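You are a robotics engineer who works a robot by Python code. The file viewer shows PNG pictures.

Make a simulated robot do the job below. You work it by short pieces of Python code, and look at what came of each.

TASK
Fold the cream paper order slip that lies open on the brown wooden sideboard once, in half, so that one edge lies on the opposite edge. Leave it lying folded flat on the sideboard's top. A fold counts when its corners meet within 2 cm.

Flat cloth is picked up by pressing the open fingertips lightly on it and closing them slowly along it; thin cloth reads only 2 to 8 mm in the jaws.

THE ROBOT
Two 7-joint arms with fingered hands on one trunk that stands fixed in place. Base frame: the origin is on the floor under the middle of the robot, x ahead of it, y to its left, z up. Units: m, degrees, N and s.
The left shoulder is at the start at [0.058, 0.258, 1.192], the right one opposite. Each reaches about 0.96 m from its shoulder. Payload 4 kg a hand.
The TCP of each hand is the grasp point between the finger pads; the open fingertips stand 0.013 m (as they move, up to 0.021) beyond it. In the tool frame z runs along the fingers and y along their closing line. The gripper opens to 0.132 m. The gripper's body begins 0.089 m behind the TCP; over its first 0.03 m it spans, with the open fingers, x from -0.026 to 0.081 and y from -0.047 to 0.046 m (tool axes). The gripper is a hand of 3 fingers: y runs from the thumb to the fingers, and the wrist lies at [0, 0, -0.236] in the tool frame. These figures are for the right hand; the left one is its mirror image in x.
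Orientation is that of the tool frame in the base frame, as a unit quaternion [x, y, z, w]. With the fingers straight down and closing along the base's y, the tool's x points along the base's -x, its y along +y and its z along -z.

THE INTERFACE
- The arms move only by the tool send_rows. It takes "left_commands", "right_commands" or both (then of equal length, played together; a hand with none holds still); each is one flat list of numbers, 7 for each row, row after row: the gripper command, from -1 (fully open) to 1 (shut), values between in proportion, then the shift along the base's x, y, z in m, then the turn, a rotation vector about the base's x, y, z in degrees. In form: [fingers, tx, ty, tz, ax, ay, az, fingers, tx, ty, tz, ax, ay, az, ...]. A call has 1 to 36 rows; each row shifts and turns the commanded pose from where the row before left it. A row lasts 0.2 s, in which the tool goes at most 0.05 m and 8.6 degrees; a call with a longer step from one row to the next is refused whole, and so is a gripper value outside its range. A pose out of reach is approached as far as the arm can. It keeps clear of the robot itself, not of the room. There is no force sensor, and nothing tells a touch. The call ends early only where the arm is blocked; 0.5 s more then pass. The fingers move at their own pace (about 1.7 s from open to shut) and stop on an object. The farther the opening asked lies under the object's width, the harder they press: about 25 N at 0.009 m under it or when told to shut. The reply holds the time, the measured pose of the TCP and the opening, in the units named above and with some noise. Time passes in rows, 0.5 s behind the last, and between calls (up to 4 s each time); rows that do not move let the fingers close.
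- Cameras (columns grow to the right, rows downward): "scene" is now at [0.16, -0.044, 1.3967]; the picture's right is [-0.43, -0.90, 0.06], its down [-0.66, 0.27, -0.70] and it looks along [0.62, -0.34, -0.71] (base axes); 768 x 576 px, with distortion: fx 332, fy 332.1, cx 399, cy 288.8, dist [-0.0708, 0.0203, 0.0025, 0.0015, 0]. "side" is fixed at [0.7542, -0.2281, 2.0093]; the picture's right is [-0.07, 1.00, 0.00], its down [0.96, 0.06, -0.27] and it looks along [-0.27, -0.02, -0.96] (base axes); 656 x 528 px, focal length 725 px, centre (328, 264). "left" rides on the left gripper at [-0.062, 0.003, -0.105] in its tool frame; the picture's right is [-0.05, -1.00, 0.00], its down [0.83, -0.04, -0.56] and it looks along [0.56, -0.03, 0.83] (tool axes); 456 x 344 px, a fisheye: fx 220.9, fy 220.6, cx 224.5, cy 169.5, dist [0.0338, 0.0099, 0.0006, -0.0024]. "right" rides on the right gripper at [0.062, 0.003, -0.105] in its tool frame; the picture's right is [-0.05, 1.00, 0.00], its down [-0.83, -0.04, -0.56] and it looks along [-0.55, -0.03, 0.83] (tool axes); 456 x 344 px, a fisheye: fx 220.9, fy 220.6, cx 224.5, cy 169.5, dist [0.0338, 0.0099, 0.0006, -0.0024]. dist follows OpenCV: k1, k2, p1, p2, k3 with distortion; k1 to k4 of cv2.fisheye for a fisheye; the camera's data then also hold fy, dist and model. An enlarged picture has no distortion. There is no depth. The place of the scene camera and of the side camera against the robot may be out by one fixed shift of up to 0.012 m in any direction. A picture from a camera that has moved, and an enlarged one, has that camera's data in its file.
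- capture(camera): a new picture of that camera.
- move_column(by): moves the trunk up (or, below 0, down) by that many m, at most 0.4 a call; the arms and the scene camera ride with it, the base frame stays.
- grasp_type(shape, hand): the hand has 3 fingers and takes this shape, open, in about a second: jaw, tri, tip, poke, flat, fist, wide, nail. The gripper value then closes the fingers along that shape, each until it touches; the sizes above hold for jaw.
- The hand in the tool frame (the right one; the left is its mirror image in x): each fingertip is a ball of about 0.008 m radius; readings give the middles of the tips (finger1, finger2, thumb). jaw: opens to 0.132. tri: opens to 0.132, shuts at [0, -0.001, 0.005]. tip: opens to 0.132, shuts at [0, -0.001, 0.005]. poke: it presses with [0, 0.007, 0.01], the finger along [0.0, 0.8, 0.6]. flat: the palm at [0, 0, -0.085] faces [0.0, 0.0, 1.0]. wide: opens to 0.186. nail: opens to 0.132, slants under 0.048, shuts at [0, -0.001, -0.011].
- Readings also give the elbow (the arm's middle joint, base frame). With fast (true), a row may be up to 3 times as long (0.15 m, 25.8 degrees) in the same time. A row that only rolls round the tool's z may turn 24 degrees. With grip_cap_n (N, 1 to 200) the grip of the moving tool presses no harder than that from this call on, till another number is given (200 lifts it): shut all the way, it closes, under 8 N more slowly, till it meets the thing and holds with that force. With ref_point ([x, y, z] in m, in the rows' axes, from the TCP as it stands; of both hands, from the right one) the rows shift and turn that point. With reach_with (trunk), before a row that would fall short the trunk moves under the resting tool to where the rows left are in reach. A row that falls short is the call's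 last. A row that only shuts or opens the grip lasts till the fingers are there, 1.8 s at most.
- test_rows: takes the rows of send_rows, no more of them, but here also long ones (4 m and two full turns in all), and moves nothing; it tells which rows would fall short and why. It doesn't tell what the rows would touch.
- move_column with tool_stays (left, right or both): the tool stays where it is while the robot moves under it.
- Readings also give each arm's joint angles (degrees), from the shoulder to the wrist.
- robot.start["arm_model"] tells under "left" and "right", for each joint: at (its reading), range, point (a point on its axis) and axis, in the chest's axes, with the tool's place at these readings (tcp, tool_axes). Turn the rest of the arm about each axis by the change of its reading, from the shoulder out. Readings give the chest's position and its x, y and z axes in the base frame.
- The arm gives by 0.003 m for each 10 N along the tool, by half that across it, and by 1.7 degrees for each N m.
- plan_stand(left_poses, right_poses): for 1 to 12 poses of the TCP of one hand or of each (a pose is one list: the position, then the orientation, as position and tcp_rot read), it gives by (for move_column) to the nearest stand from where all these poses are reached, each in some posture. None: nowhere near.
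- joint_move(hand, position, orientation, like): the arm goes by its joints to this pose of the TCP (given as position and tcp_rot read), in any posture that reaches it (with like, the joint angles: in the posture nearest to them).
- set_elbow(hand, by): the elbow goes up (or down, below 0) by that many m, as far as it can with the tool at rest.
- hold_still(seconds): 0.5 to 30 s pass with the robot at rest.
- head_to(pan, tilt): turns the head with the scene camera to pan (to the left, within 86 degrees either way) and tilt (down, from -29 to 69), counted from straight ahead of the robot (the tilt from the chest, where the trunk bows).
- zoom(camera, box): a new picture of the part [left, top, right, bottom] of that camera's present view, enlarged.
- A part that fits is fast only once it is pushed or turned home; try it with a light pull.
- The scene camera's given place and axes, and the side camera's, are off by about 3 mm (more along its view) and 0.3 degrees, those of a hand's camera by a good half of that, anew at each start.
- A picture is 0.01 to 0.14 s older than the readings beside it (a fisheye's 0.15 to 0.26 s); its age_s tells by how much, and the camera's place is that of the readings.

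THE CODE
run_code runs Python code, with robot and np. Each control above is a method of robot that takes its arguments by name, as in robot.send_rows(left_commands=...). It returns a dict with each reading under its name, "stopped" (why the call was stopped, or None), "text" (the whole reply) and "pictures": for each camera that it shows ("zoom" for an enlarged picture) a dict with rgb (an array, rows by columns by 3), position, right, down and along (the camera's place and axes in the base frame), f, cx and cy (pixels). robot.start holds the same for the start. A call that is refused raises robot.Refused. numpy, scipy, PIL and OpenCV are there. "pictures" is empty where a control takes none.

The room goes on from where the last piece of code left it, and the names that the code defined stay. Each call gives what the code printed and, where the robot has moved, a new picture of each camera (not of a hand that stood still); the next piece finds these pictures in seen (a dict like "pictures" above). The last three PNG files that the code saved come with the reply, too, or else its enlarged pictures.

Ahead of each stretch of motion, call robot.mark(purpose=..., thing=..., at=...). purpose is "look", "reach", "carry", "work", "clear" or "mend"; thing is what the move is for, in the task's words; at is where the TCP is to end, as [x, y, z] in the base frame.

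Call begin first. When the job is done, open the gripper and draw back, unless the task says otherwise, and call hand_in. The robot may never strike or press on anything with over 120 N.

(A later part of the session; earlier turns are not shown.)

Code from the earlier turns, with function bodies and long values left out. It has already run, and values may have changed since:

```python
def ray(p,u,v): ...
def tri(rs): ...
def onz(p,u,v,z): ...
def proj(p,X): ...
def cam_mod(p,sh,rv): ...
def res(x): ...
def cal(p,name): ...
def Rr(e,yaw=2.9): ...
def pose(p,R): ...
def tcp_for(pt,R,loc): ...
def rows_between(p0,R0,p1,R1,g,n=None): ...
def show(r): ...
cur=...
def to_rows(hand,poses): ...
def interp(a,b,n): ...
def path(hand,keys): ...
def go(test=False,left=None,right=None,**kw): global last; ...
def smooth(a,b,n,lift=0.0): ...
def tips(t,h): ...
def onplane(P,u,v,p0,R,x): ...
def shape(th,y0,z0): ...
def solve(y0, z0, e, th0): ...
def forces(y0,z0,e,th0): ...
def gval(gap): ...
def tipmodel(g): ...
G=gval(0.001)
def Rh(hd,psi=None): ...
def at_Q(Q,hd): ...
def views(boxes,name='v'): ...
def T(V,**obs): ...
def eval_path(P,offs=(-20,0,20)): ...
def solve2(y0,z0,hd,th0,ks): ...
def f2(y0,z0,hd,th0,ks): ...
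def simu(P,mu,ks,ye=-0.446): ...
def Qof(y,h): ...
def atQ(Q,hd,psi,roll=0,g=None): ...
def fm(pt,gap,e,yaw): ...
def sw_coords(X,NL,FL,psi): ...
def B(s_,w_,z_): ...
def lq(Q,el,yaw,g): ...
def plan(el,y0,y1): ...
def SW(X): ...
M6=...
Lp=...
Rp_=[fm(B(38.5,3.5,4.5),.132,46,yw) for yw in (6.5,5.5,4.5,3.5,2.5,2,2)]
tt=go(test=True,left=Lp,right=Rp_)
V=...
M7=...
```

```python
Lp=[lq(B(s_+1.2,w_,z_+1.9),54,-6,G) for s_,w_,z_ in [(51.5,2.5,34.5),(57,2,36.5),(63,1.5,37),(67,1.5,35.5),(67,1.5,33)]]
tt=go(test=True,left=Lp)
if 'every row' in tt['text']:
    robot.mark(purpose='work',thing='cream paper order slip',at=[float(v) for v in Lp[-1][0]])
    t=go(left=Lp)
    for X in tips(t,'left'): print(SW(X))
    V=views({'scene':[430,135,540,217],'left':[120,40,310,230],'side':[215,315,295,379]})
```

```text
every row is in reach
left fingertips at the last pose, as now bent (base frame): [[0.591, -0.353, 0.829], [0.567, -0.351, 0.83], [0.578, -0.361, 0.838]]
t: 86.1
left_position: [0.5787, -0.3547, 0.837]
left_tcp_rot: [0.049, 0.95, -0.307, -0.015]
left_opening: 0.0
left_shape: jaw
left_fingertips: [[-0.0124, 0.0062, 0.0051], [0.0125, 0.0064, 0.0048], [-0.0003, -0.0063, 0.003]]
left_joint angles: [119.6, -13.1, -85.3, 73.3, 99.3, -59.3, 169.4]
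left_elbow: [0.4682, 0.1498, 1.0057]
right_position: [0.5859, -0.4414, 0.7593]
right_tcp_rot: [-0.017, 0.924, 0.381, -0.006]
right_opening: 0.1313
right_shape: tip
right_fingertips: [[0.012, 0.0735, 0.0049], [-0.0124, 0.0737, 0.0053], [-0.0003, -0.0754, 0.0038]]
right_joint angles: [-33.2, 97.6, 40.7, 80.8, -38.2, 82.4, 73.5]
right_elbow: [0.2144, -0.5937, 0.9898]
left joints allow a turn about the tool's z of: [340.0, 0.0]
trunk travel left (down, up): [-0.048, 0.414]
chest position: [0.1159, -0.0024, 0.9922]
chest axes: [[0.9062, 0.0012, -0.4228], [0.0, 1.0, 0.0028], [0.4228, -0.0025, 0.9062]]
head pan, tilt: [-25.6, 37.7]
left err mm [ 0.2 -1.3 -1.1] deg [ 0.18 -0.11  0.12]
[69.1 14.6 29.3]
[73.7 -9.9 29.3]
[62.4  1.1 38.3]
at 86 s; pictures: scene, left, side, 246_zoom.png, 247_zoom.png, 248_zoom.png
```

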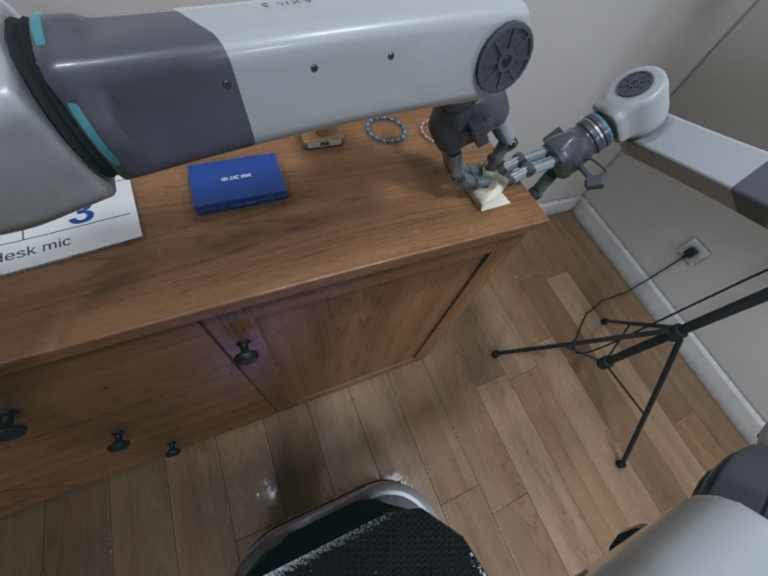

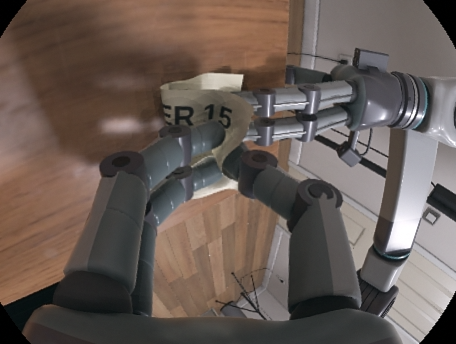

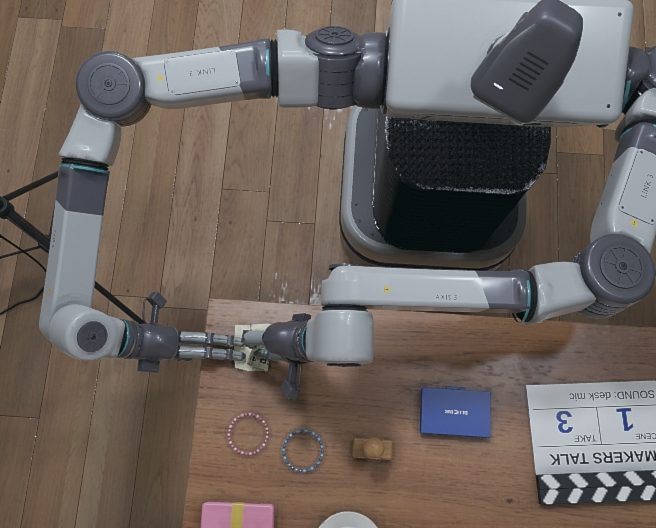

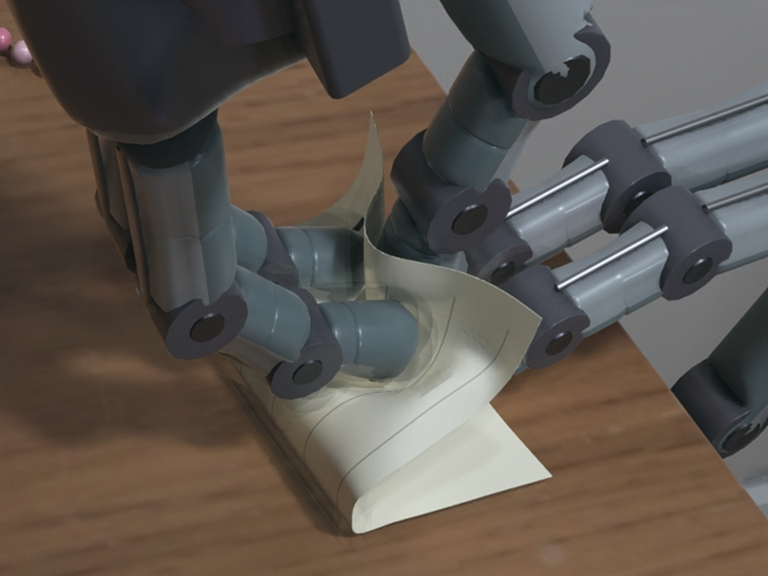

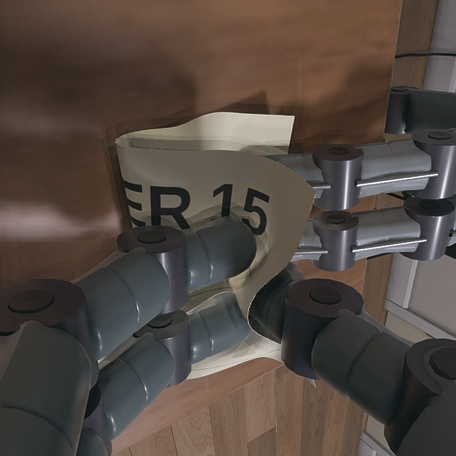

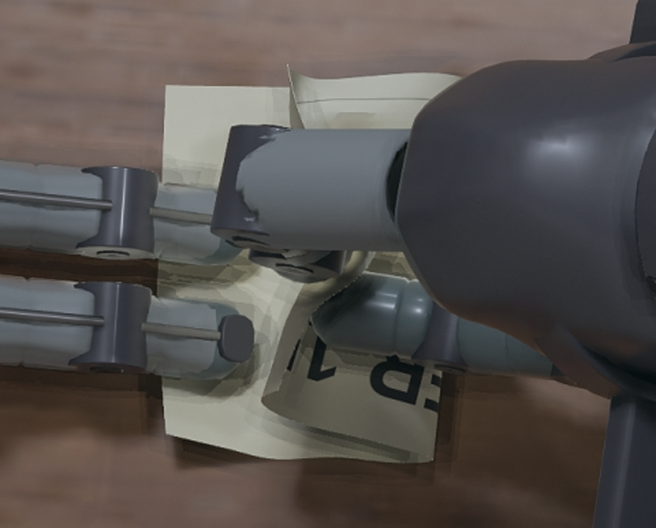

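```python
def lf(pt,gap,el,yaw):
    R=Rr(180-el,yaw); return (tcp_for(pt,R,[0,gap/2+.0072,.005]),R,gval(gap))
off=np.array([1.2,0,1.3])
K=[(71,2,29,.010,54),(70.5,2,28.5,.022,53),(69.5,2,27.5,.034,51),(68,2,25,.04,49),(66,1.8,21.5,.04,47),(64,1.5,17.5,.04,46),(62.5,1.5,13.5,.04,46),(62,1.5,10,.04,46),(62,1.5,7,.04,46)]
Lp=[lf(B(s_+1.2,w_,z_+1.3),gap,el,-6) for s_,w_,z_,gap,el in K]
tt=go(test=True,left=Lp)
if 'every row' in tt['text']:
    robot.mark(purpose='work',thing='cream paper order slip',at=[float(v) for v in Lp[-1][0]])
    t=go(left=Lp)
    for X in tips(t,'left'): print(SW(X))
    V=views({'scene':[430,145,540,227],'left':[80,30,270,220],'side':[215,315,295,379]})
```

```text
every row is in reach
left fingertips at the last pose, as now bent (base frame): [[0.589, -0.378, 0.822], [0.565, -0.375, 0.822], [0.576, -0.384, 0.832]]
t: 88.4
left_position: [0.5764, -0.3781, 0.831]
left_tcp_rot: [0.048, 0.927, -0.371, -0.019]
left_opening: 0.0393
left_shape: jaw
left_fingertips: [[-0.0123, 0.027, 0.0055], [0.0119, 0.0273, 0.0056], [-0.0005, -0.0286, 0.0039]]
left_joint angles: [116.3, -12.7, -85.6, 74.1, 98.0, -51.1, 168.4]
left_elbow: [0.4692, 0.1535, 0.9854]
right_position: [0.5859, -0.4413, 0.7595]
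right_tcp_rot: [-0.017, 0.924, 0.381, -0.006]
right_opening: 0.1315
right_shape: tip
right_fingertips: [[0.012, 0.0735, 0.0049], [-0.0124, 0.0737, 0.0053], [-0.0003, -0.0754, 0.0038]]
right_joint angles: [-33.1, 97.5, 40.7, 80.9, -38.3, 82.5, 73.7]
right_elbow: [0.2146, -0.5936, 0.9889]
left joints allow a turn about the tool's z of: [340.0, 0.0]
trunk travel left (down, up): [-0.048, 0.414]
chest position: [0.1168, -0.003, 0.9916]
chest axes: [[0.9058, 0.0011, -0.4238], [0.0, 1.0, 0.0026], [0.4238, -0.0023, 0.9058]]
head pan, tilt: [-25.6, 37.7]
left err mm [-0.5 -1.3  0.2] deg [ 0.37 -0.06  0.08]
[59.4 12.9  8.4]
[ 63.7 -10.9   8.1]
[22.9 -5.4 47.9]
at 88 s; pictures: scene, left, side, 252_zoom.png, 253_zoom.png, 254_zoom.png
```

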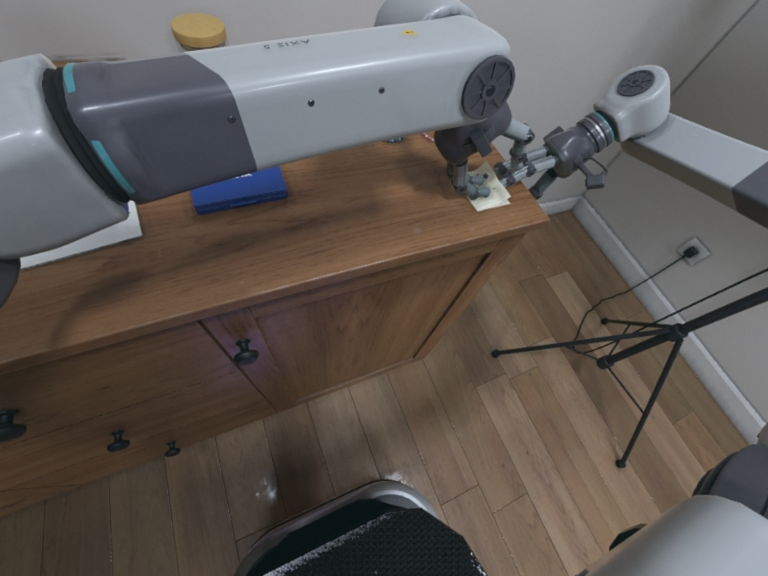

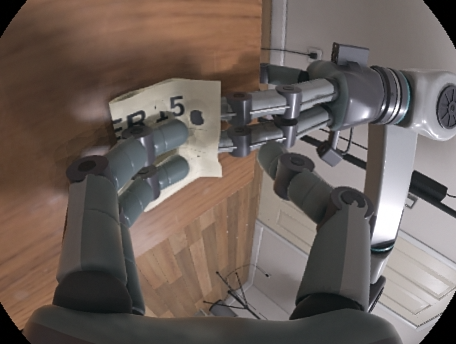

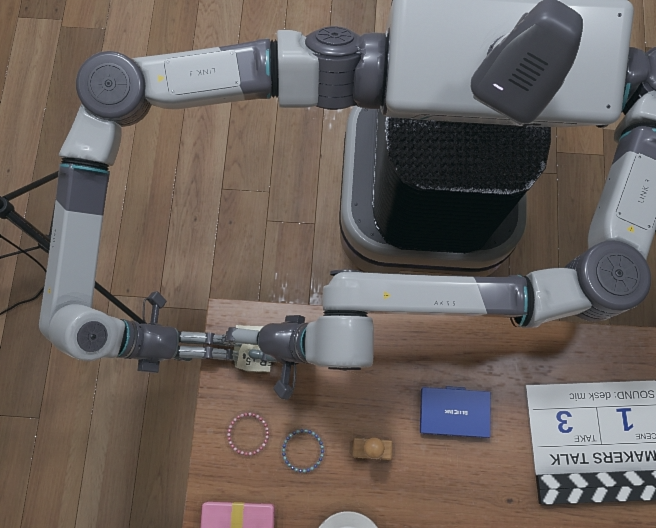

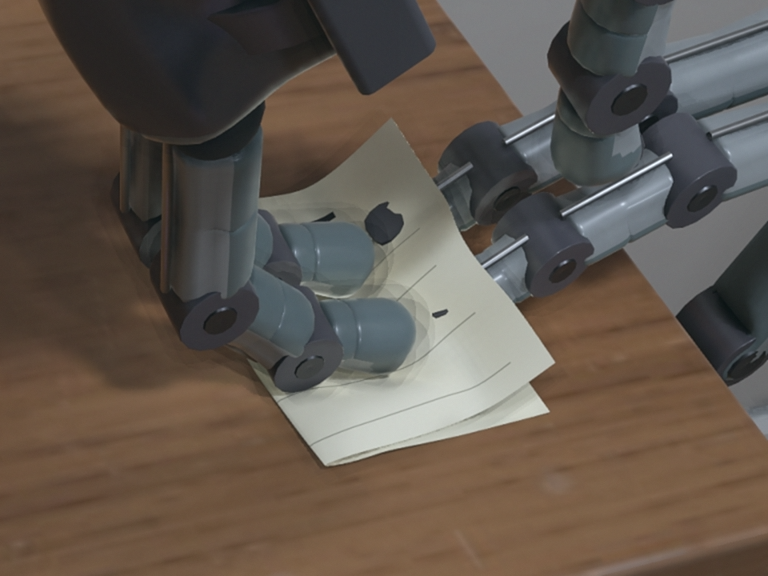

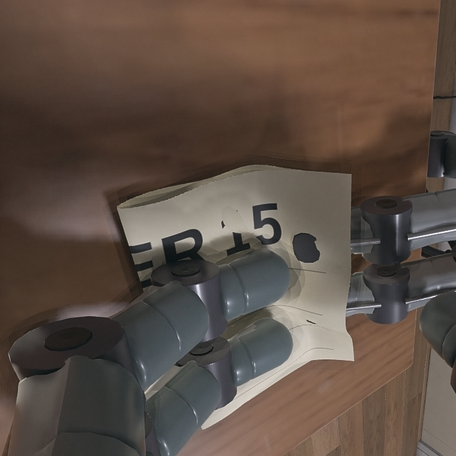

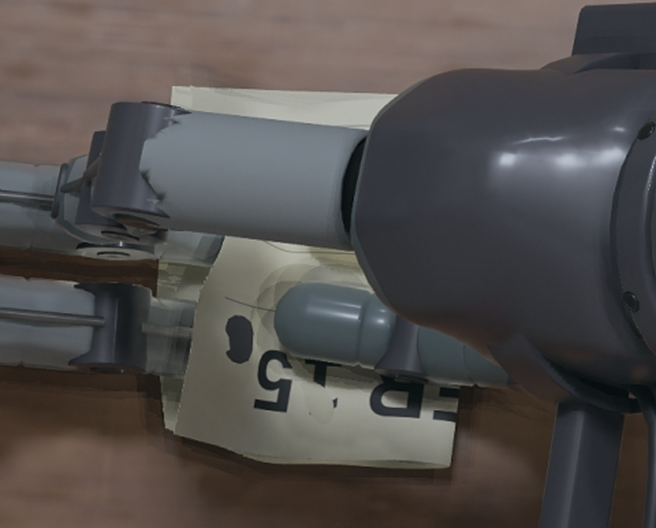

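```python
M8=dict(NL=T(V,scene=(549,412),side=(172,87)),NR=T(V,scene=(556,362),left=(355,361)),FR=T(V,scene=(391,120),left=(351,173),side=(174,434)),an=T(V,scene=(326,465),left=(203,429)),af=T(V,side=(451,467),left=(117,208)))
for k,v in M8.items(): print(k,v,SW(v[0]))
print(SW(onz(V['scene'],326,465,.803)),SW(onz(V['side'],451,467,.803)))
```

```text
NL (array([ 0.5425, -0.3981,  0.8014]), [0.0004, 0.0004]) [ 28.4 -37.1   1.4]
NR (array([ 0.5435, -0.3907,  0.8167]), [0.0012, 0.0012]) [ 35.7 -35.6  16.7]
FR (array([ 0.6151, -0.387 ,  0.8222]), [0.001, 0.0016, 0.001]) [34.4 36.1 22.2]
an (array([ 0.54  , -0.3335,  0.8033]), [0.0011, 0.0011]) [ 93.  -35.1   3.3]
af (array([ 0.6163, -0.3323,  0.8072]), [0.0013, 0.0013]) [88.9 41.1  7.2]
[ 91.4 -35.    3. ] [87.5 41.3  3. ]
at 88 s; pictures: none, as the robot has not moved
```

```python
def cs(w_): return 90.0-(w_-3)*4/76-2.5
K=[(65,1,15),(72,-4,21),(81,-12,21),(cs(-19),-18,15)]
for i,w_ in enumerate((-19,-7,13,25)):
    if i: K+=[(cs(wp),wp,12),(cs((wp+w_)/2),(wp+w_)/2,16),(cs(w_),w_,13)]
    K+=[(cs(w_),w_,7),(cs(w_),w_,2.5),(cs(w_),w_,2.5)]; wp=w_
Lp=[lf(B(s_+1.2,w_,z_+1.3),.04,46,-5) for s_,w_,z_ in K]
print(len(Lp));tt=go(test=True,left=Lp)
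if 'every row' in tt['text']:
    robot.mark(purpose='work',thing='cream paper order slip',at=[float(v) for v in Lp[-1][0]])
    t=go(left=Lp)
    for X in tips(t,'left'): print(SW(X))
    V=views({'scene':[430,145,540,227],'left':[130,50,300,220],'side':[215,315,295,379]})
```

```text
25
every row is in reach
left fingertips at the last pose, as now bent (base frame): [[0.612, -0.337, 0.803], [0.588, -0.335, 0.803], [0.597, -0.376, 0.842]]
t: 94.0
left_position: [0.5984, -0.351, 0.8284]
left_tcp_rot: [0.041, 0.927, -0.373, -0.014]
left_opening: 0.0392
left_shape: jaw
left_fingertips: [[-0.0122, 0.0249, 0.0054], [0.0122, 0.0253, 0.0043], [-0.0005, -0.0286, 0.0039]]
left_joint angles: [124.5, -9.2, -94.0, 75.4, 111.0, -44.1, 164.1]
left_elbow: [0.4727, 0.1739, 1.0288]
right_position: [0.586, -0.4417, 0.7596]
right_tcp_rot: [-0.016, 0.925, 0.38, -0.005]
right_opening: 0.1315
right_shape: tip
right_fingertips: [[0.012, 0.0735, 0.0049], [-0.0124, 0.0737, 0.0053], [-0.0003, -0.0754, 0.0038]]
right_joint angles: [-32.9, 97.5, 40.8, 80.8, -38.3, 82.6, 73.8]
right_elbow: [0.2163, -0.5912, 0.9922]
left joints allow a turn about the tool's z of: [330.0, -10.0]
trunk travel left (down, up): [-0.048, 0.414]
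chest position: [0.1167, -0.0022, 0.9892]
chest axes: [[0.9053, 0.001, -0.4248], [-0.0001, 1.0, 0.0022], [0.4248, -0.002, 0.9053]]
head pan, tilt: [-25.6, 37.7]
left err mm [-0.5 -0.1  2.1] deg [ 0.15 -0.28  0.04]
[83.6 36.3  7.3]
[88.5 12.4  7.7]
[48.4 18.7 45.4]
at 94 s; pictures: scene, left, side, 258_zoom.png, 259_zoom.png, 260_zoom.png
```

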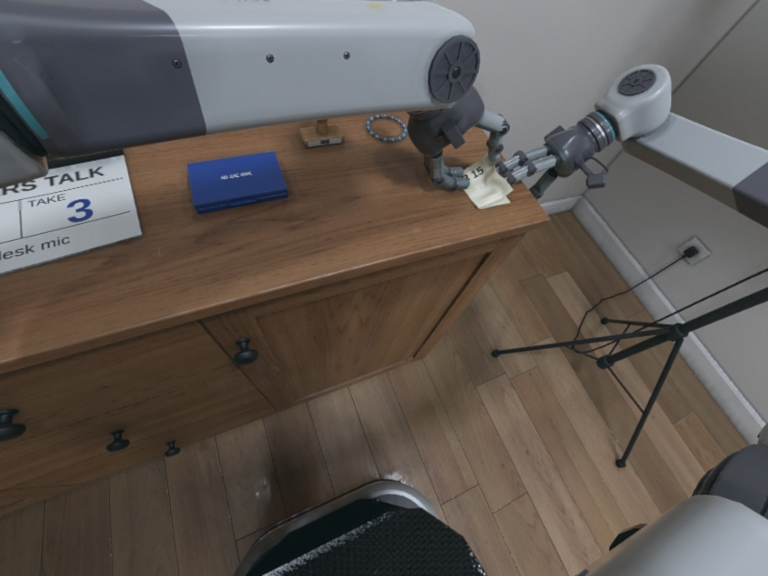

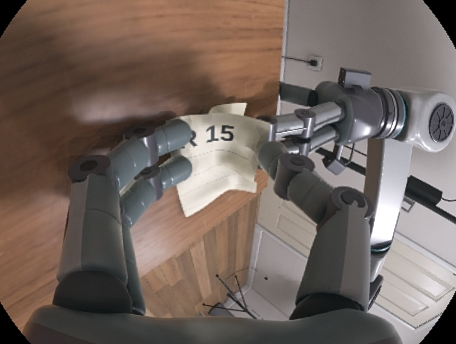

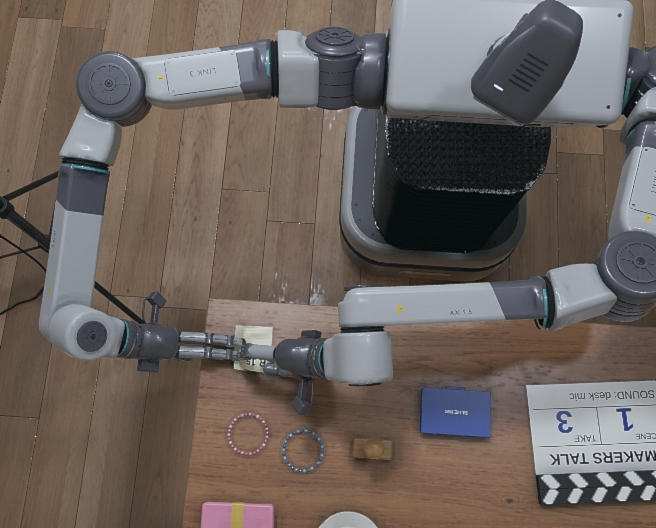

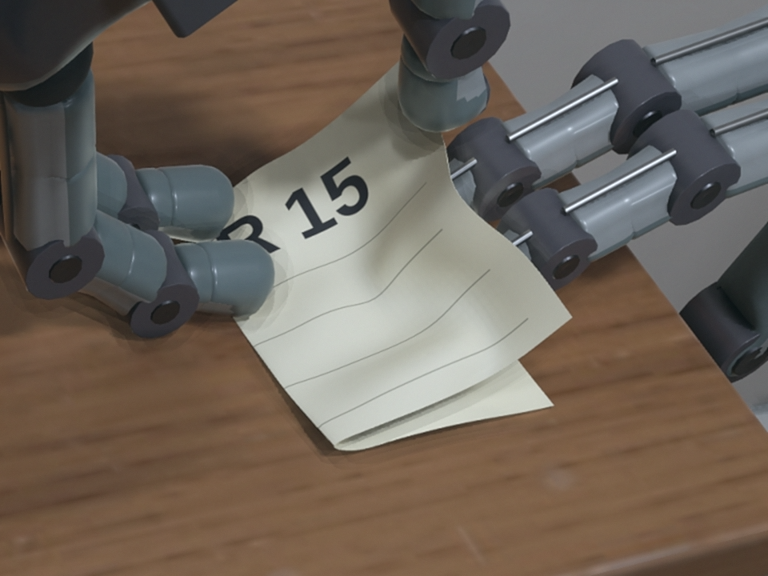

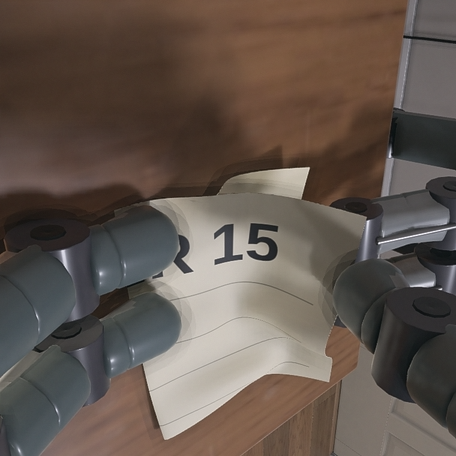

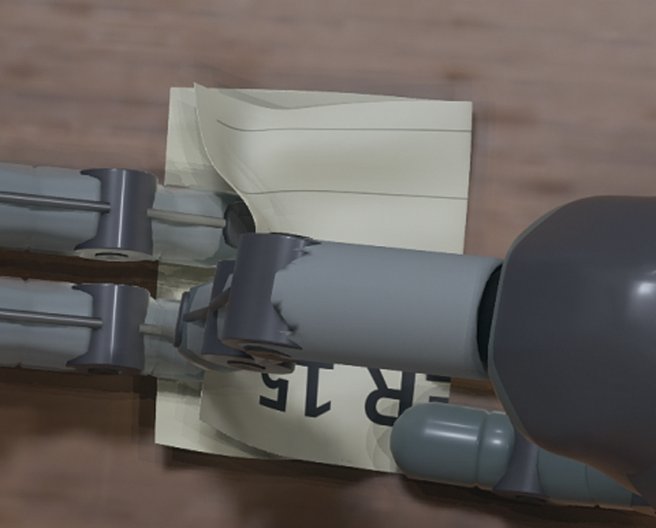

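```python
M9=dict(NL=T(V,scene=(554,405),side=(170,87)),FL=T(V,side=(155,443),left=(309,167)),NR=T(V,scene=(572,317),left=(330,381),side=(194,82)),FR=T(V,side=(200,420),left=(374,217)),an=T(V,scene=(338,449),left=(164,439),side=(472,102)))
for k,v in M9.items(): print(k,v,SW(v[0]))
print('crest',SW(T(V,scene=(450,175),side=(255,232))[0]))
K=[(85,24,13,.04),(85.5,18,18,.027),(86,10,18,.014),(86.5,4,15,.006),(86.5,3,9,.006),(86.5,3,5,.006)]
Lp=[lf(B(s_+1.2,w_,z_+1.3),gap,46+ (i+1)*1.0,-5) for i,(s_,w_,z_,gap) in enumerate(K)]
tt=go(test=True,left=Lp)
```

```text
NL (array([ 0.5426, -0.3984,  0.8019]), [0.0003, 0.0003]) [ 28.1 -37.    1.9]
FL (array([ 0.6157, -0.3927,  0.8082]), [0.0008, 0.0008]) [28.7 36.3  8.2]
NR (array([ 0.5458, -0.39  ,  0.8262]), [0.0013, 0.0013, 0.0]) [ 36.3 -33.3  26.2]
FR (array([ 0.6145, -0.38  ,  0.8398]), [0.0005, 0.0005]) [41.4 36.  39.8]
an (array([ 0.5419, -0.336 ,  0.804 ]), [0.0015, 0.0013, 0.0004]) [ 90.4 -33.4   4. ]
crest [51.8  0.3 40.4]
every row is in reach
left fingertips at the last pose, as now bent (base frame): [[0.591, -0.327, 0.796], [0.568, -0.324, 0.797], [0.576, -0.368, 0.83]]
at 94 s; pictures: scene, side
```

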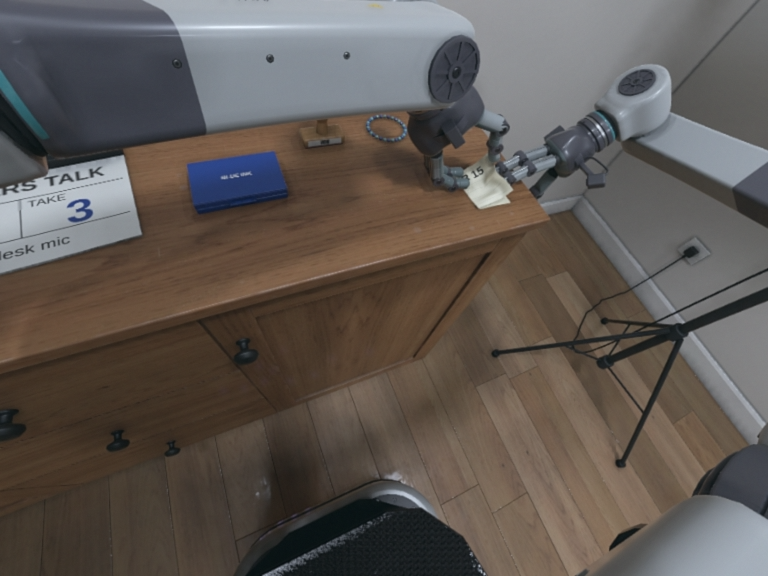

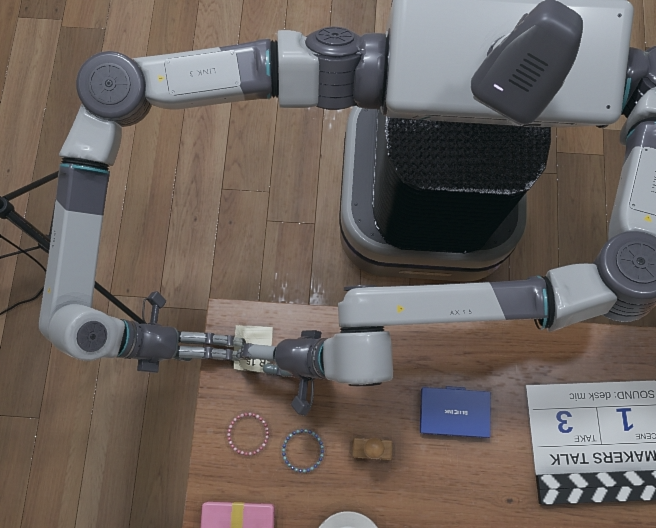

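```python
def gapv(gap): return gap
K=[(85,24,13,.044,45),(85,19,19,.052,42),(84.5,11,20,.06,38),(84,4,17,.06,34),(84,2,11,.06,32),(84,2,7,.06,32),(84,2,5.5,.06,32)]
L1_=[lf(B(s_+1.2,w_,z_+1.3),gap,el,-5) for s_,w_,z_,gap,el in K]
pA=B(85.2,2,6.8); pB=pA+[0,-0.082,0]
n=8;prof=np.r_[0.5,np.ones(n-2),0.5];prof=np.cumsum(prof)/prof.sum()
for el in (32,28):
    L2_=[lf(pA+(pB-pA)*u,.06,el,-5) for u in prof]
    tt=go(test=True,left=L1_+L2_)
```

```text
every row is in reach
left fingertips at the last pose, as now bent (base frame): [[0.589, -0.429, 0.816], [0.565, -0.427, 0.816], [0.574, -0.456, 0.862]]
every row is in reach
left fingertips at the last pose, as now bent (base frame): [[0.589, -0.429, 0.816], [0.565, -0.426, 0.817], [0.575, -0.452, 0.864]]
at 94 s; pictures: scene, side
```

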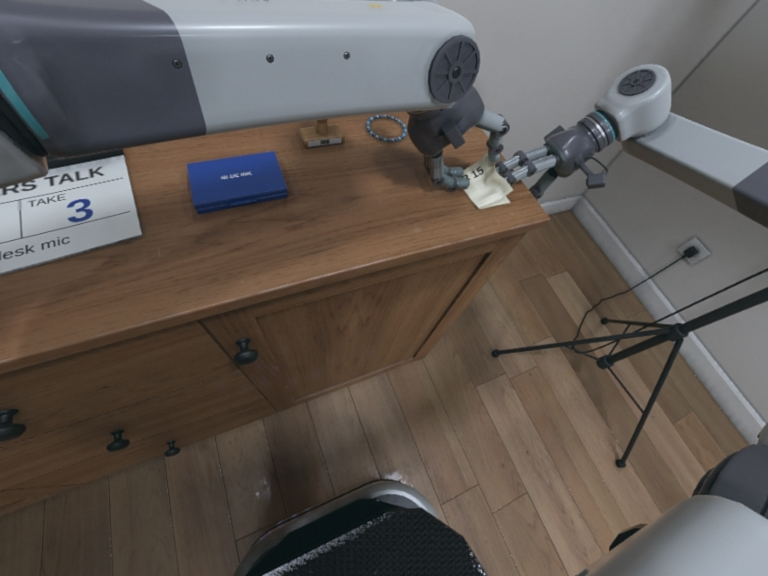

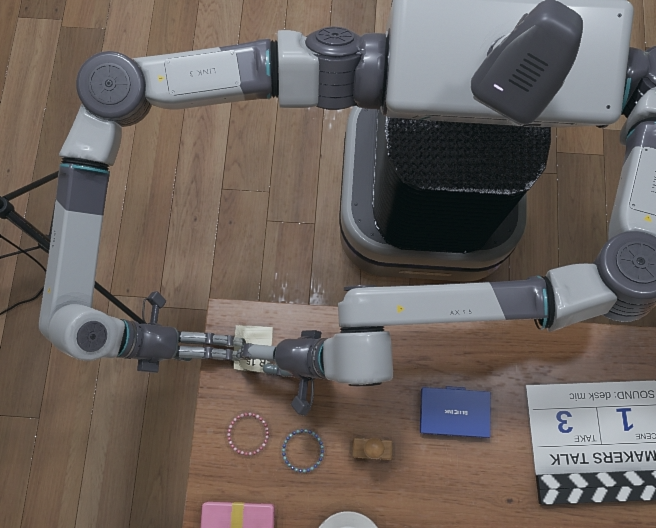

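```python
K=[(85,24,13,.046,44),(85,20,20,.058,41),(84.5,13,22,.07,37),(84,6,21,.082,33),(84,3,17,.09,29),(84,2,11,.09,27),(84,2,7,.09,27),(84,2,5.5,.09,27)]
L1_=[lf(B(s_+1.2,w_,z_+1.3),gap,el,-5) for s_,w_,z_,gap,el in K]
L2_=[lf(pA+(pB-pA)*u,.09,27,-5) for u in prof]
tt=go(test=True,left=L1_+L2_)
Rw=[tuple(cur['right'])]*8+[fm(B(s_,w_,z_),.132,46,2) for s_,w_,z_ in [(37,3.5,10),(28,4,14),(10,7,21),(-15,12,32),(-40,17,44),(-58,20,52)]]
if 'every row' in tt['text']:
    robot.mark(purpose='work',thing='cream paper order slip',at=[float(v) for v in L1_[-1][0]])
    t=go(left=L1_,right=Rw)
    for X in tips(t,'left'): print(SW(X))
    V=views({'scene':[440,145,550,227],'left':[130,40,320,230],'side':[215,315,295,379]})
```

```text
every row is in reach
left fingertips at the last pose, as now bent (base frame): [[0.588, -0.435, 0.83], [0.564, -0.432, 0.83], [0.574, -0.458, 0.878]]
t: 97.4
left_position: [0.5761, -0.3599, 0.8575]
left_tcp_rot: [0.037, 0.852, -0.521, -0.021]
left_opening: 0.0894
left_shape: jaw
left_fingertips: [[-0.0112, 0.0515, 0.0047], [0.0126, 0.052, 0.0062], [-0.0003, -0.0539, 0.004]]
left_joint angles: [119.5, -0.7, -93.2, 88.5, 106.9, -24.4, 165.8]
left_elbow: [0.4839, 0.2186, 0.9999]
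right_position: [0.6071, -0.5359, 0.8038]
right_tcp_rot: [-0.017, 0.927, 0.374, -0.007]
right_opening: 0.1312
right_shape: tip
right_fingertips: [[0.012, 0.0735, 0.0049], [-0.0124, 0.0737, 0.0053], [-0.0003, -0.0754, 0.0038]]
right_joint angles: [-32.8, 105.1, 38.6, 59.4, -32.7, 96.0, 64.2]
right_elbow: [0.2516, -0.5829, 1.0101]
left joints allow a turn about the tool's z of: [340.0, -40.0]
right joints allow a turn about the tool's z of: [110.0, -240.0]
trunk travel left (down, up): [-0.048, 0.414]
chest position: [0.1173, -0.0039, 0.9908]
chest axes: [[0.905, 0.0011, -0.4255], [0.0, 1.0, 0.0028], [0.4255, -0.0025, 0.905]]
head pan, tilt: [-25.6, 37.7]
left err mm [ 0.2 -2.   1.9] deg [ 0.1  -0.17  0.12]
right err mm [-0.4  1.1 -0.4] deg [-0.06  0.01  0.11]
[81.5 13.2  9.5]
[ 84.1 -10.4   8.4]
[ 36.4  -5.1 103.7]
at 97 s; pictures: scene, right, left, side, 269_zoom.png, 270_zoom.png, 271_zoom.png
```

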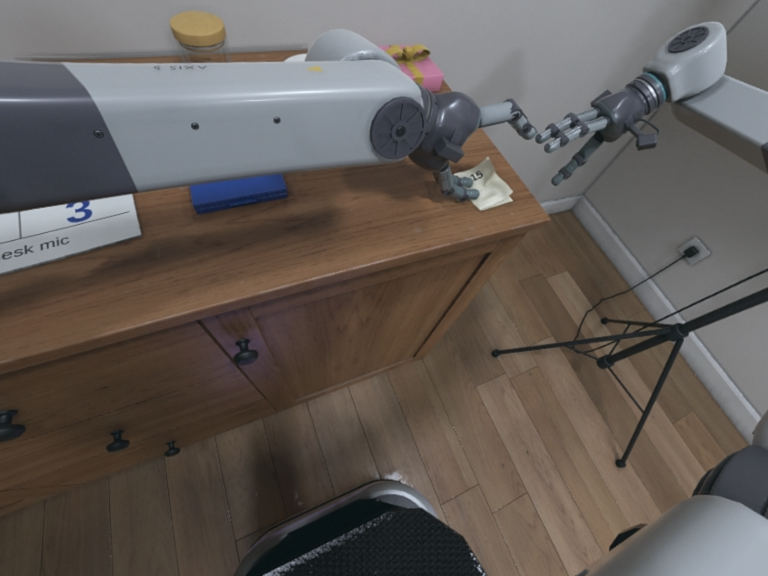

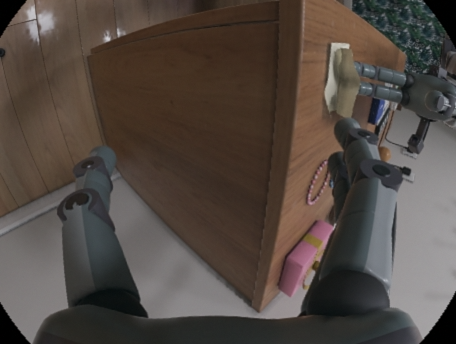

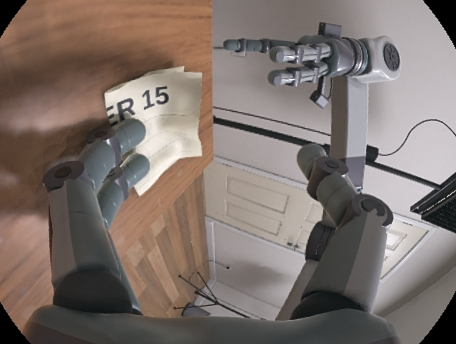

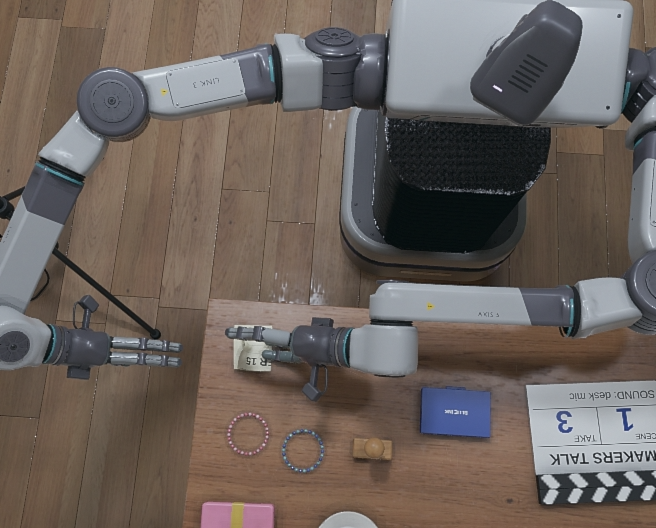

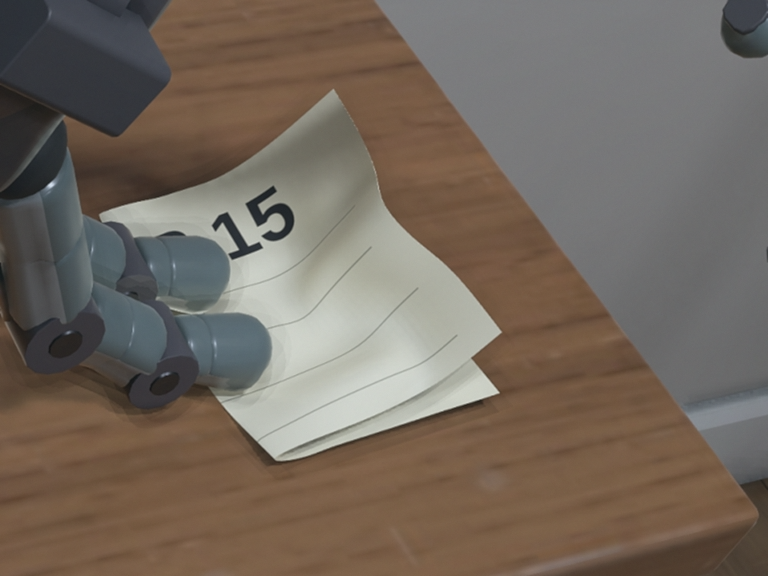

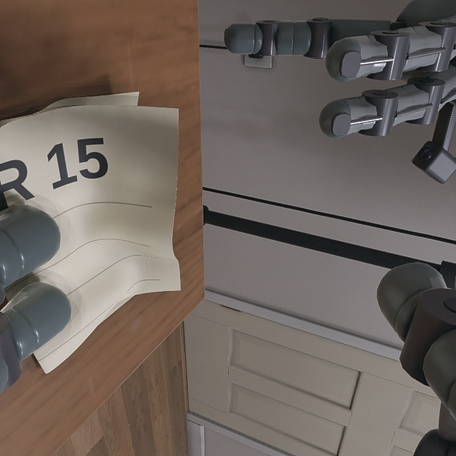

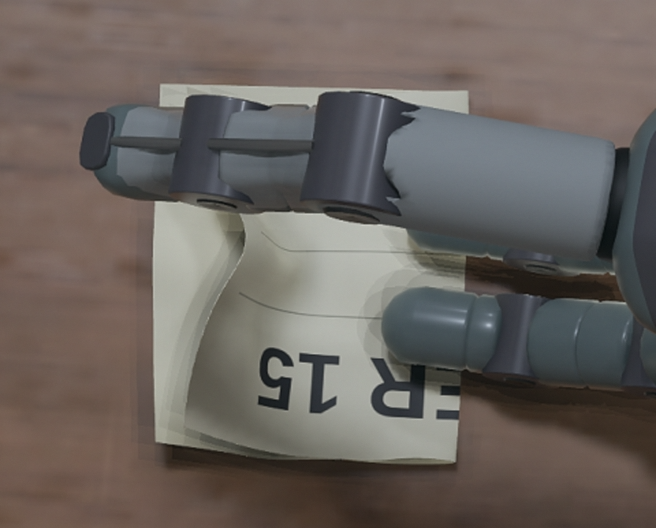

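```python
V2=views({'right':[305,30,385,125]})
M10=dict(NL=T(V,scene=(500,394),side=(160,84)),FL=T(V,side=(155,442),left=(139,92)),NR=T(V,scene=(502,332),left=(180,291)),FR=T(V,side=(185,427),left=(179,108),scene=(334,89)),an=T(V,scene=(277,461),left=(45,373),side=(468,90)),af=T(V,scene=(100,214),side=(456,462)),crest=T(V,scene=(385,205),side=(244,235)))
for k,v in M10.items(): print(k,v,SW(v[0]))
```

```text
NL (array([ 0.5427, -0.4001,  0.8055]), [0.0005, 0.0005]) [ 26.4 -37.    5.5]
FL (array([ 0.6151, -0.3927,  0.8092]), [0.0012, 0.0012]) [28.7 35.7  9.2]
NR (array([ 0.5451, -0.391 ,  0.8225]), [0.0015, 0.0015]) [ 35.3 -34.   22.5]
FR (array([ 0.6145, -0.3843,  0.8303]), [0.0009, 0.0016, 0.0013]) [37.2 35.7 30.3]
an (array([ 0.5393, -0.337 ,  0.8033]), [0.0013, 0.0011, 0.0004]) [ 89.6 -36.    3.3]
af (array([ 0.6154, -0.3331,  0.8043]), [0.0005, 0.0005]) [88.2 40.1  4.3]
crest (array([ 0.5773, -0.3757,  0.833 ]), [0.0004, 0.0004]) [48.3 -0.8 33. ]
at 97 s; pictures: 273_zoom.png
```

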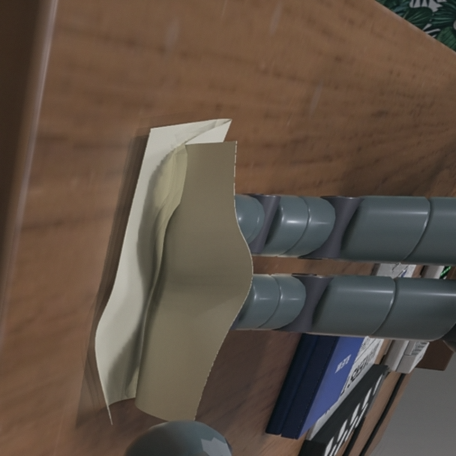

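```python
SH=np.array([0,-0.082,0])
tt=go(test=True,left=L2_)
robot.mark(purpose='carry',thing='cream paper order slip',at=[float(v) for v in L2_[-1][0]])
t=go(left=L2_)
for X in tips(t,'left'): print(SW(X-SH))
V=views({'scene':[470,135,580,217],'right':[290,50,400,200],'side':[175,315,255,379]})
```

```text
every row is in reach
left fingertips at the last pose, as now bent (base frame): [[0.589, -0.423, 0.806], [0.565, -0.422, 0.805], [0.573, -0.469, 0.901]]
t: 99.5
left_position: [0.5765, -0.4396, 0.8586]
left_tcp_rot: [0.036, 0.854, -0.519, -0.022]
left_opening: 0.0911
left_shape: jaw
left_fingertips: [[-0.0117, 0.0542, 0.0062], [0.0123, 0.0538, 0.0056], [-0.0003, -0.0539, 0.004]]
left_joint angles: [116.0, -15.7, -88.8, 69.8, 107.2, -29.8, 161.0]
left_elbow: [0.4659, 0.1341, 0.9819]
right_position: [0.6072, -0.5364, 0.8042]
right_tcp_rot: [-0.016, 0.928, 0.373, -0.007]
right_opening: 0.1312
right_shape: tip
right_fingertips: [[0.012, 0.0735, 0.0049], [-0.0124, 0.0737, 0.0053], [-0.0003, -0.0754, 0.0038]]
right_joint angles: [-32.8, 105.1, 38.6, 59.3, -32.7, 96.1, 64.3]
right_elbow: [0.2516, -0.5829, 1.0101]
left joints allow a turn about the tool's z of: [330.0, -20.0]
trunk travel left (down, up): [-0.048, 0.414]
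chest position: [0.1172, -0.0039, 0.9908]
chest axes: [[0.905, 0.0012, -0.4254], [0.0, 1.0, 0.0028], [0.4254, -0.0025, 0.905]]
head pan, tilt: [-25.6, 37.7]
left err mm [0.6 0.3 3. ] deg [ 0.42 -0.02  0.17]
[83.9 14.2  7.6]
[87.9 -9.5  8.3]
[ 38.4  -4.4 104.6]
at 100 s; pictures: scene, left, side, 276_zoom.png, 277_zoom.png, 278_zoom.png
```

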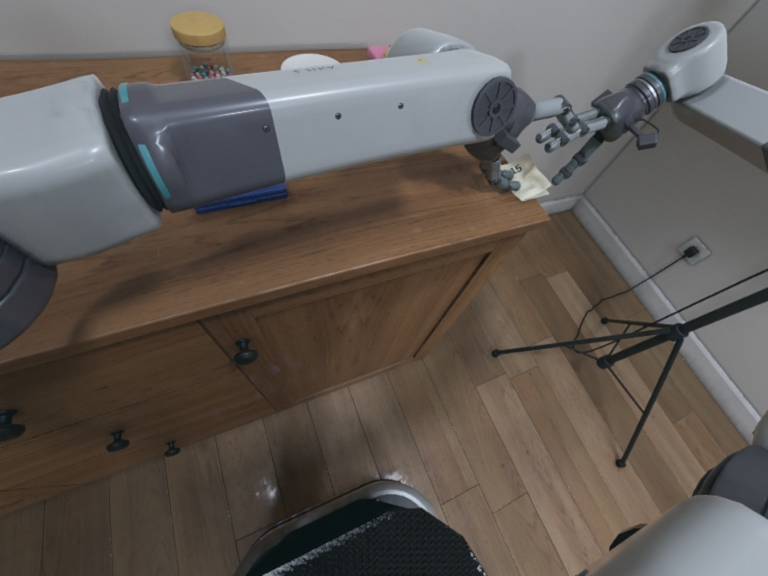

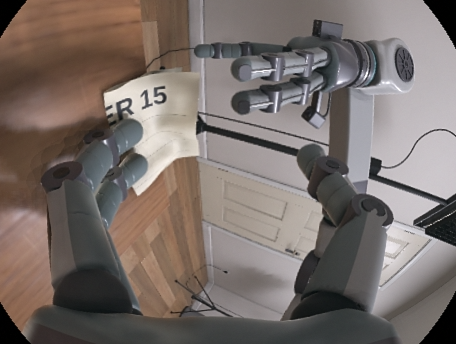

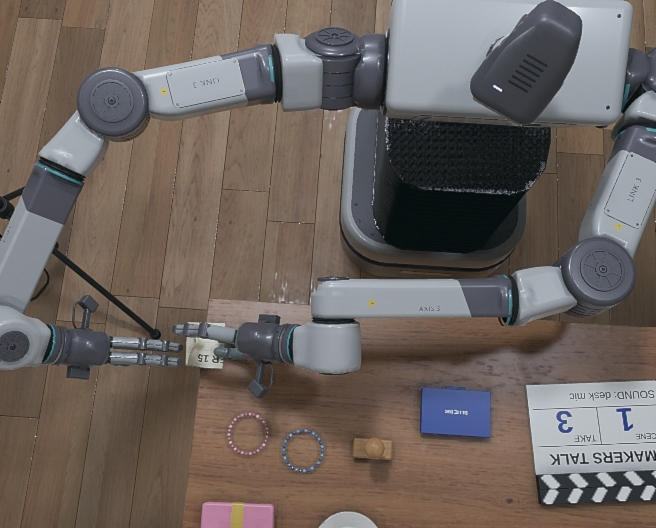

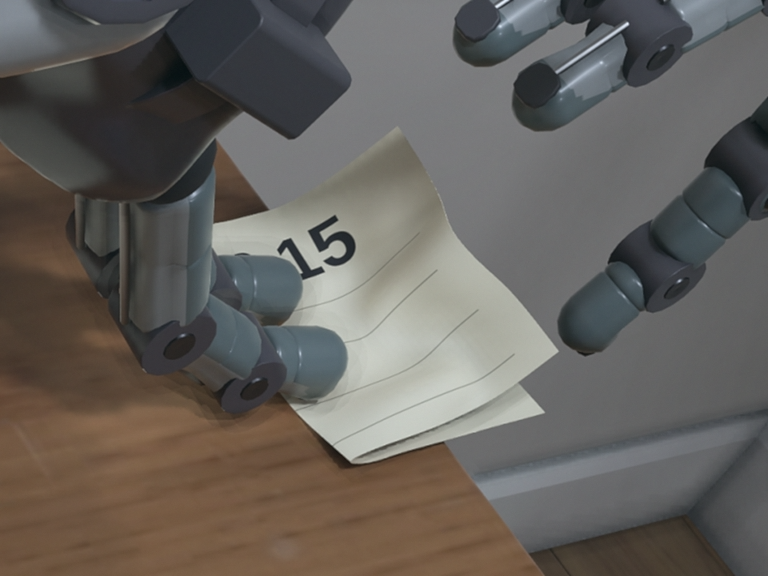

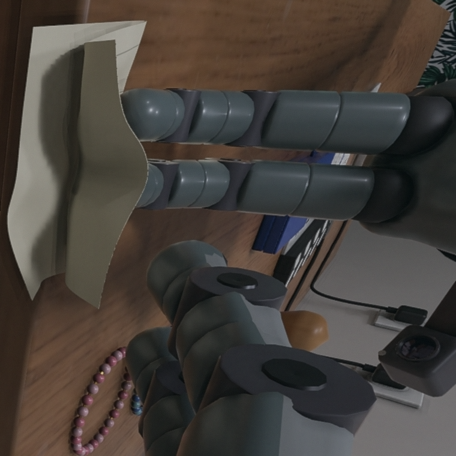

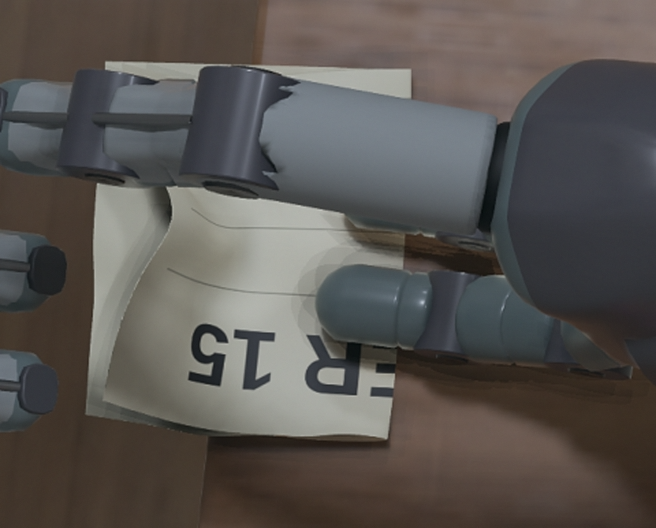

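```python
M11=dict(NL=T(V,scene=(546,412),side=(106,62),right=(33,26)),FL=T(V,side=(86,414),right=(33,301)),NR=T(V,scene=(559,352),right=(115,41)),FR=T(V,side=(104,400),right=(99,308),scene=(399,126)),crest=T(V,side=(171,215),right=(148,172)))
for k,v in M11.items(): print(k,v,SW(v[0]-SH))
print('table edge',[SW(np.array([x,-.449,.8])-SH) for x in (.545,.58,.615)])
K=[(33,19,49),(43,19,43),(44,19,34),(41,19,24),(37.5,19,14),(35.5,19,5),(35,19,-2),(35.5,19,-7),(36.5,19,-9.5)]
Rp_=[fm(B(*k)+SH,.132,48,2) for k in K]
tt=go(test=True,right=Rp_)
if 'every row' in tt['text']:
    robot.mark(purpose='work',thing='cream paper order slip',at=[float(v) for v in Rp_[-1][0]])
    t=go(right=Rp_)
    for X in tips(t,'right')[:2]: print(SW(X-SH))
    V=views({'scene':[470,140,580,222],'right':[290,50,440,200],'left':[90,50,250,210]})
```

```text
NL (array([ 0.543 , -0.48  ,  0.8023]), [0.0009, 0.0009, 0.0007]) [ 28.5 -36.6   2.3]
FL (array([ 0.6158, -0.4732,  0.8087]), [0.0001, 0.0001]) [30.2 36.5  8.7]
NR (array([ 0.5467, -0.4742,  0.8201]), [0.0001, 0.0001]) [ 34.  -32.5  20.1]
FR (array([ 0.615 , -0.4667,  0.8282]), [0.0007, 0.001, 0.0012]) [36.7 36.1 28.2]
crest (array([ 0.5772, -0.4569,  0.8282]), [0.0004, 0.0004]) [49.1 -0.9 28.2]
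table edge [array([ 59.3, -32.4,   0. ]), array([56.8,  2.5,  0. ]), array([54.4, 37.4,  0. ])]
every row is in reach
right fingertips at the last pose, as now bent (base frame): [[0.586, -0.467, 0.791], [0.61, -0.466, 0.791], [0.602, -0.578, 0.692]]
t: 101.8
left_position: [0.5765, -0.4398, 0.8581]
left_tcp_rot: [0.036, 0.853, -0.519, -0.021]
left_opening: 0.0899
left_shape: jaw
left_fingertips: [[-0.0121, 0.0533, 0.0048], [0.0118, 0.0536, 0.0052], [-0.0003, -0.0539, 0.004]]
left_joint angles: [115.9, -15.7, -88.8, 69.8, 107.1, -29.7, 160.9]
left_elbow: [0.4659, 0.1341, 0.9819]
right_position: [0.6006, -0.5244, 0.7444]
right_tcp_rot: [-0.016, 0.933, 0.359, -0.007]
right_opening: 0.1312
right_shape: tip
right_fingertips: [[0.0122, 0.0755, 0.0051], [-0.0124, 0.0737, 0.0053], [-0.0003, -0.0754, 0.0038]]
right_joint angles: [-35.1, 103.4, 35.7, 64.5, -33.6, 88.4, 62.2]
right_elbow: [0.243, -0.5865, 1.0004]
right joints allow a turn about the tool's z of: [110.0, -230.0]
trunk travel left (down, up): [-0.048, 0.414]
chest position: [0.1173, -0.004, 0.9908]
chest axes: [[0.905, 0.0012, -0.4255], [0.0, 1.0, 0.0029], [0.4255, -0.0026, 0.905]]
head pan, tilt: [-25.6, 37.7]
right err mm [ 0.7  2.1 -0.3] deg [ 0.09  0.09 -0.  ]
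[40.   7.7 -8.8]
[ 37.9  32.3 -10.1]
at 102 s; pictures: scene, right, side, 282_zoom.png, 283_zoom.png, 284_zoom.png
```

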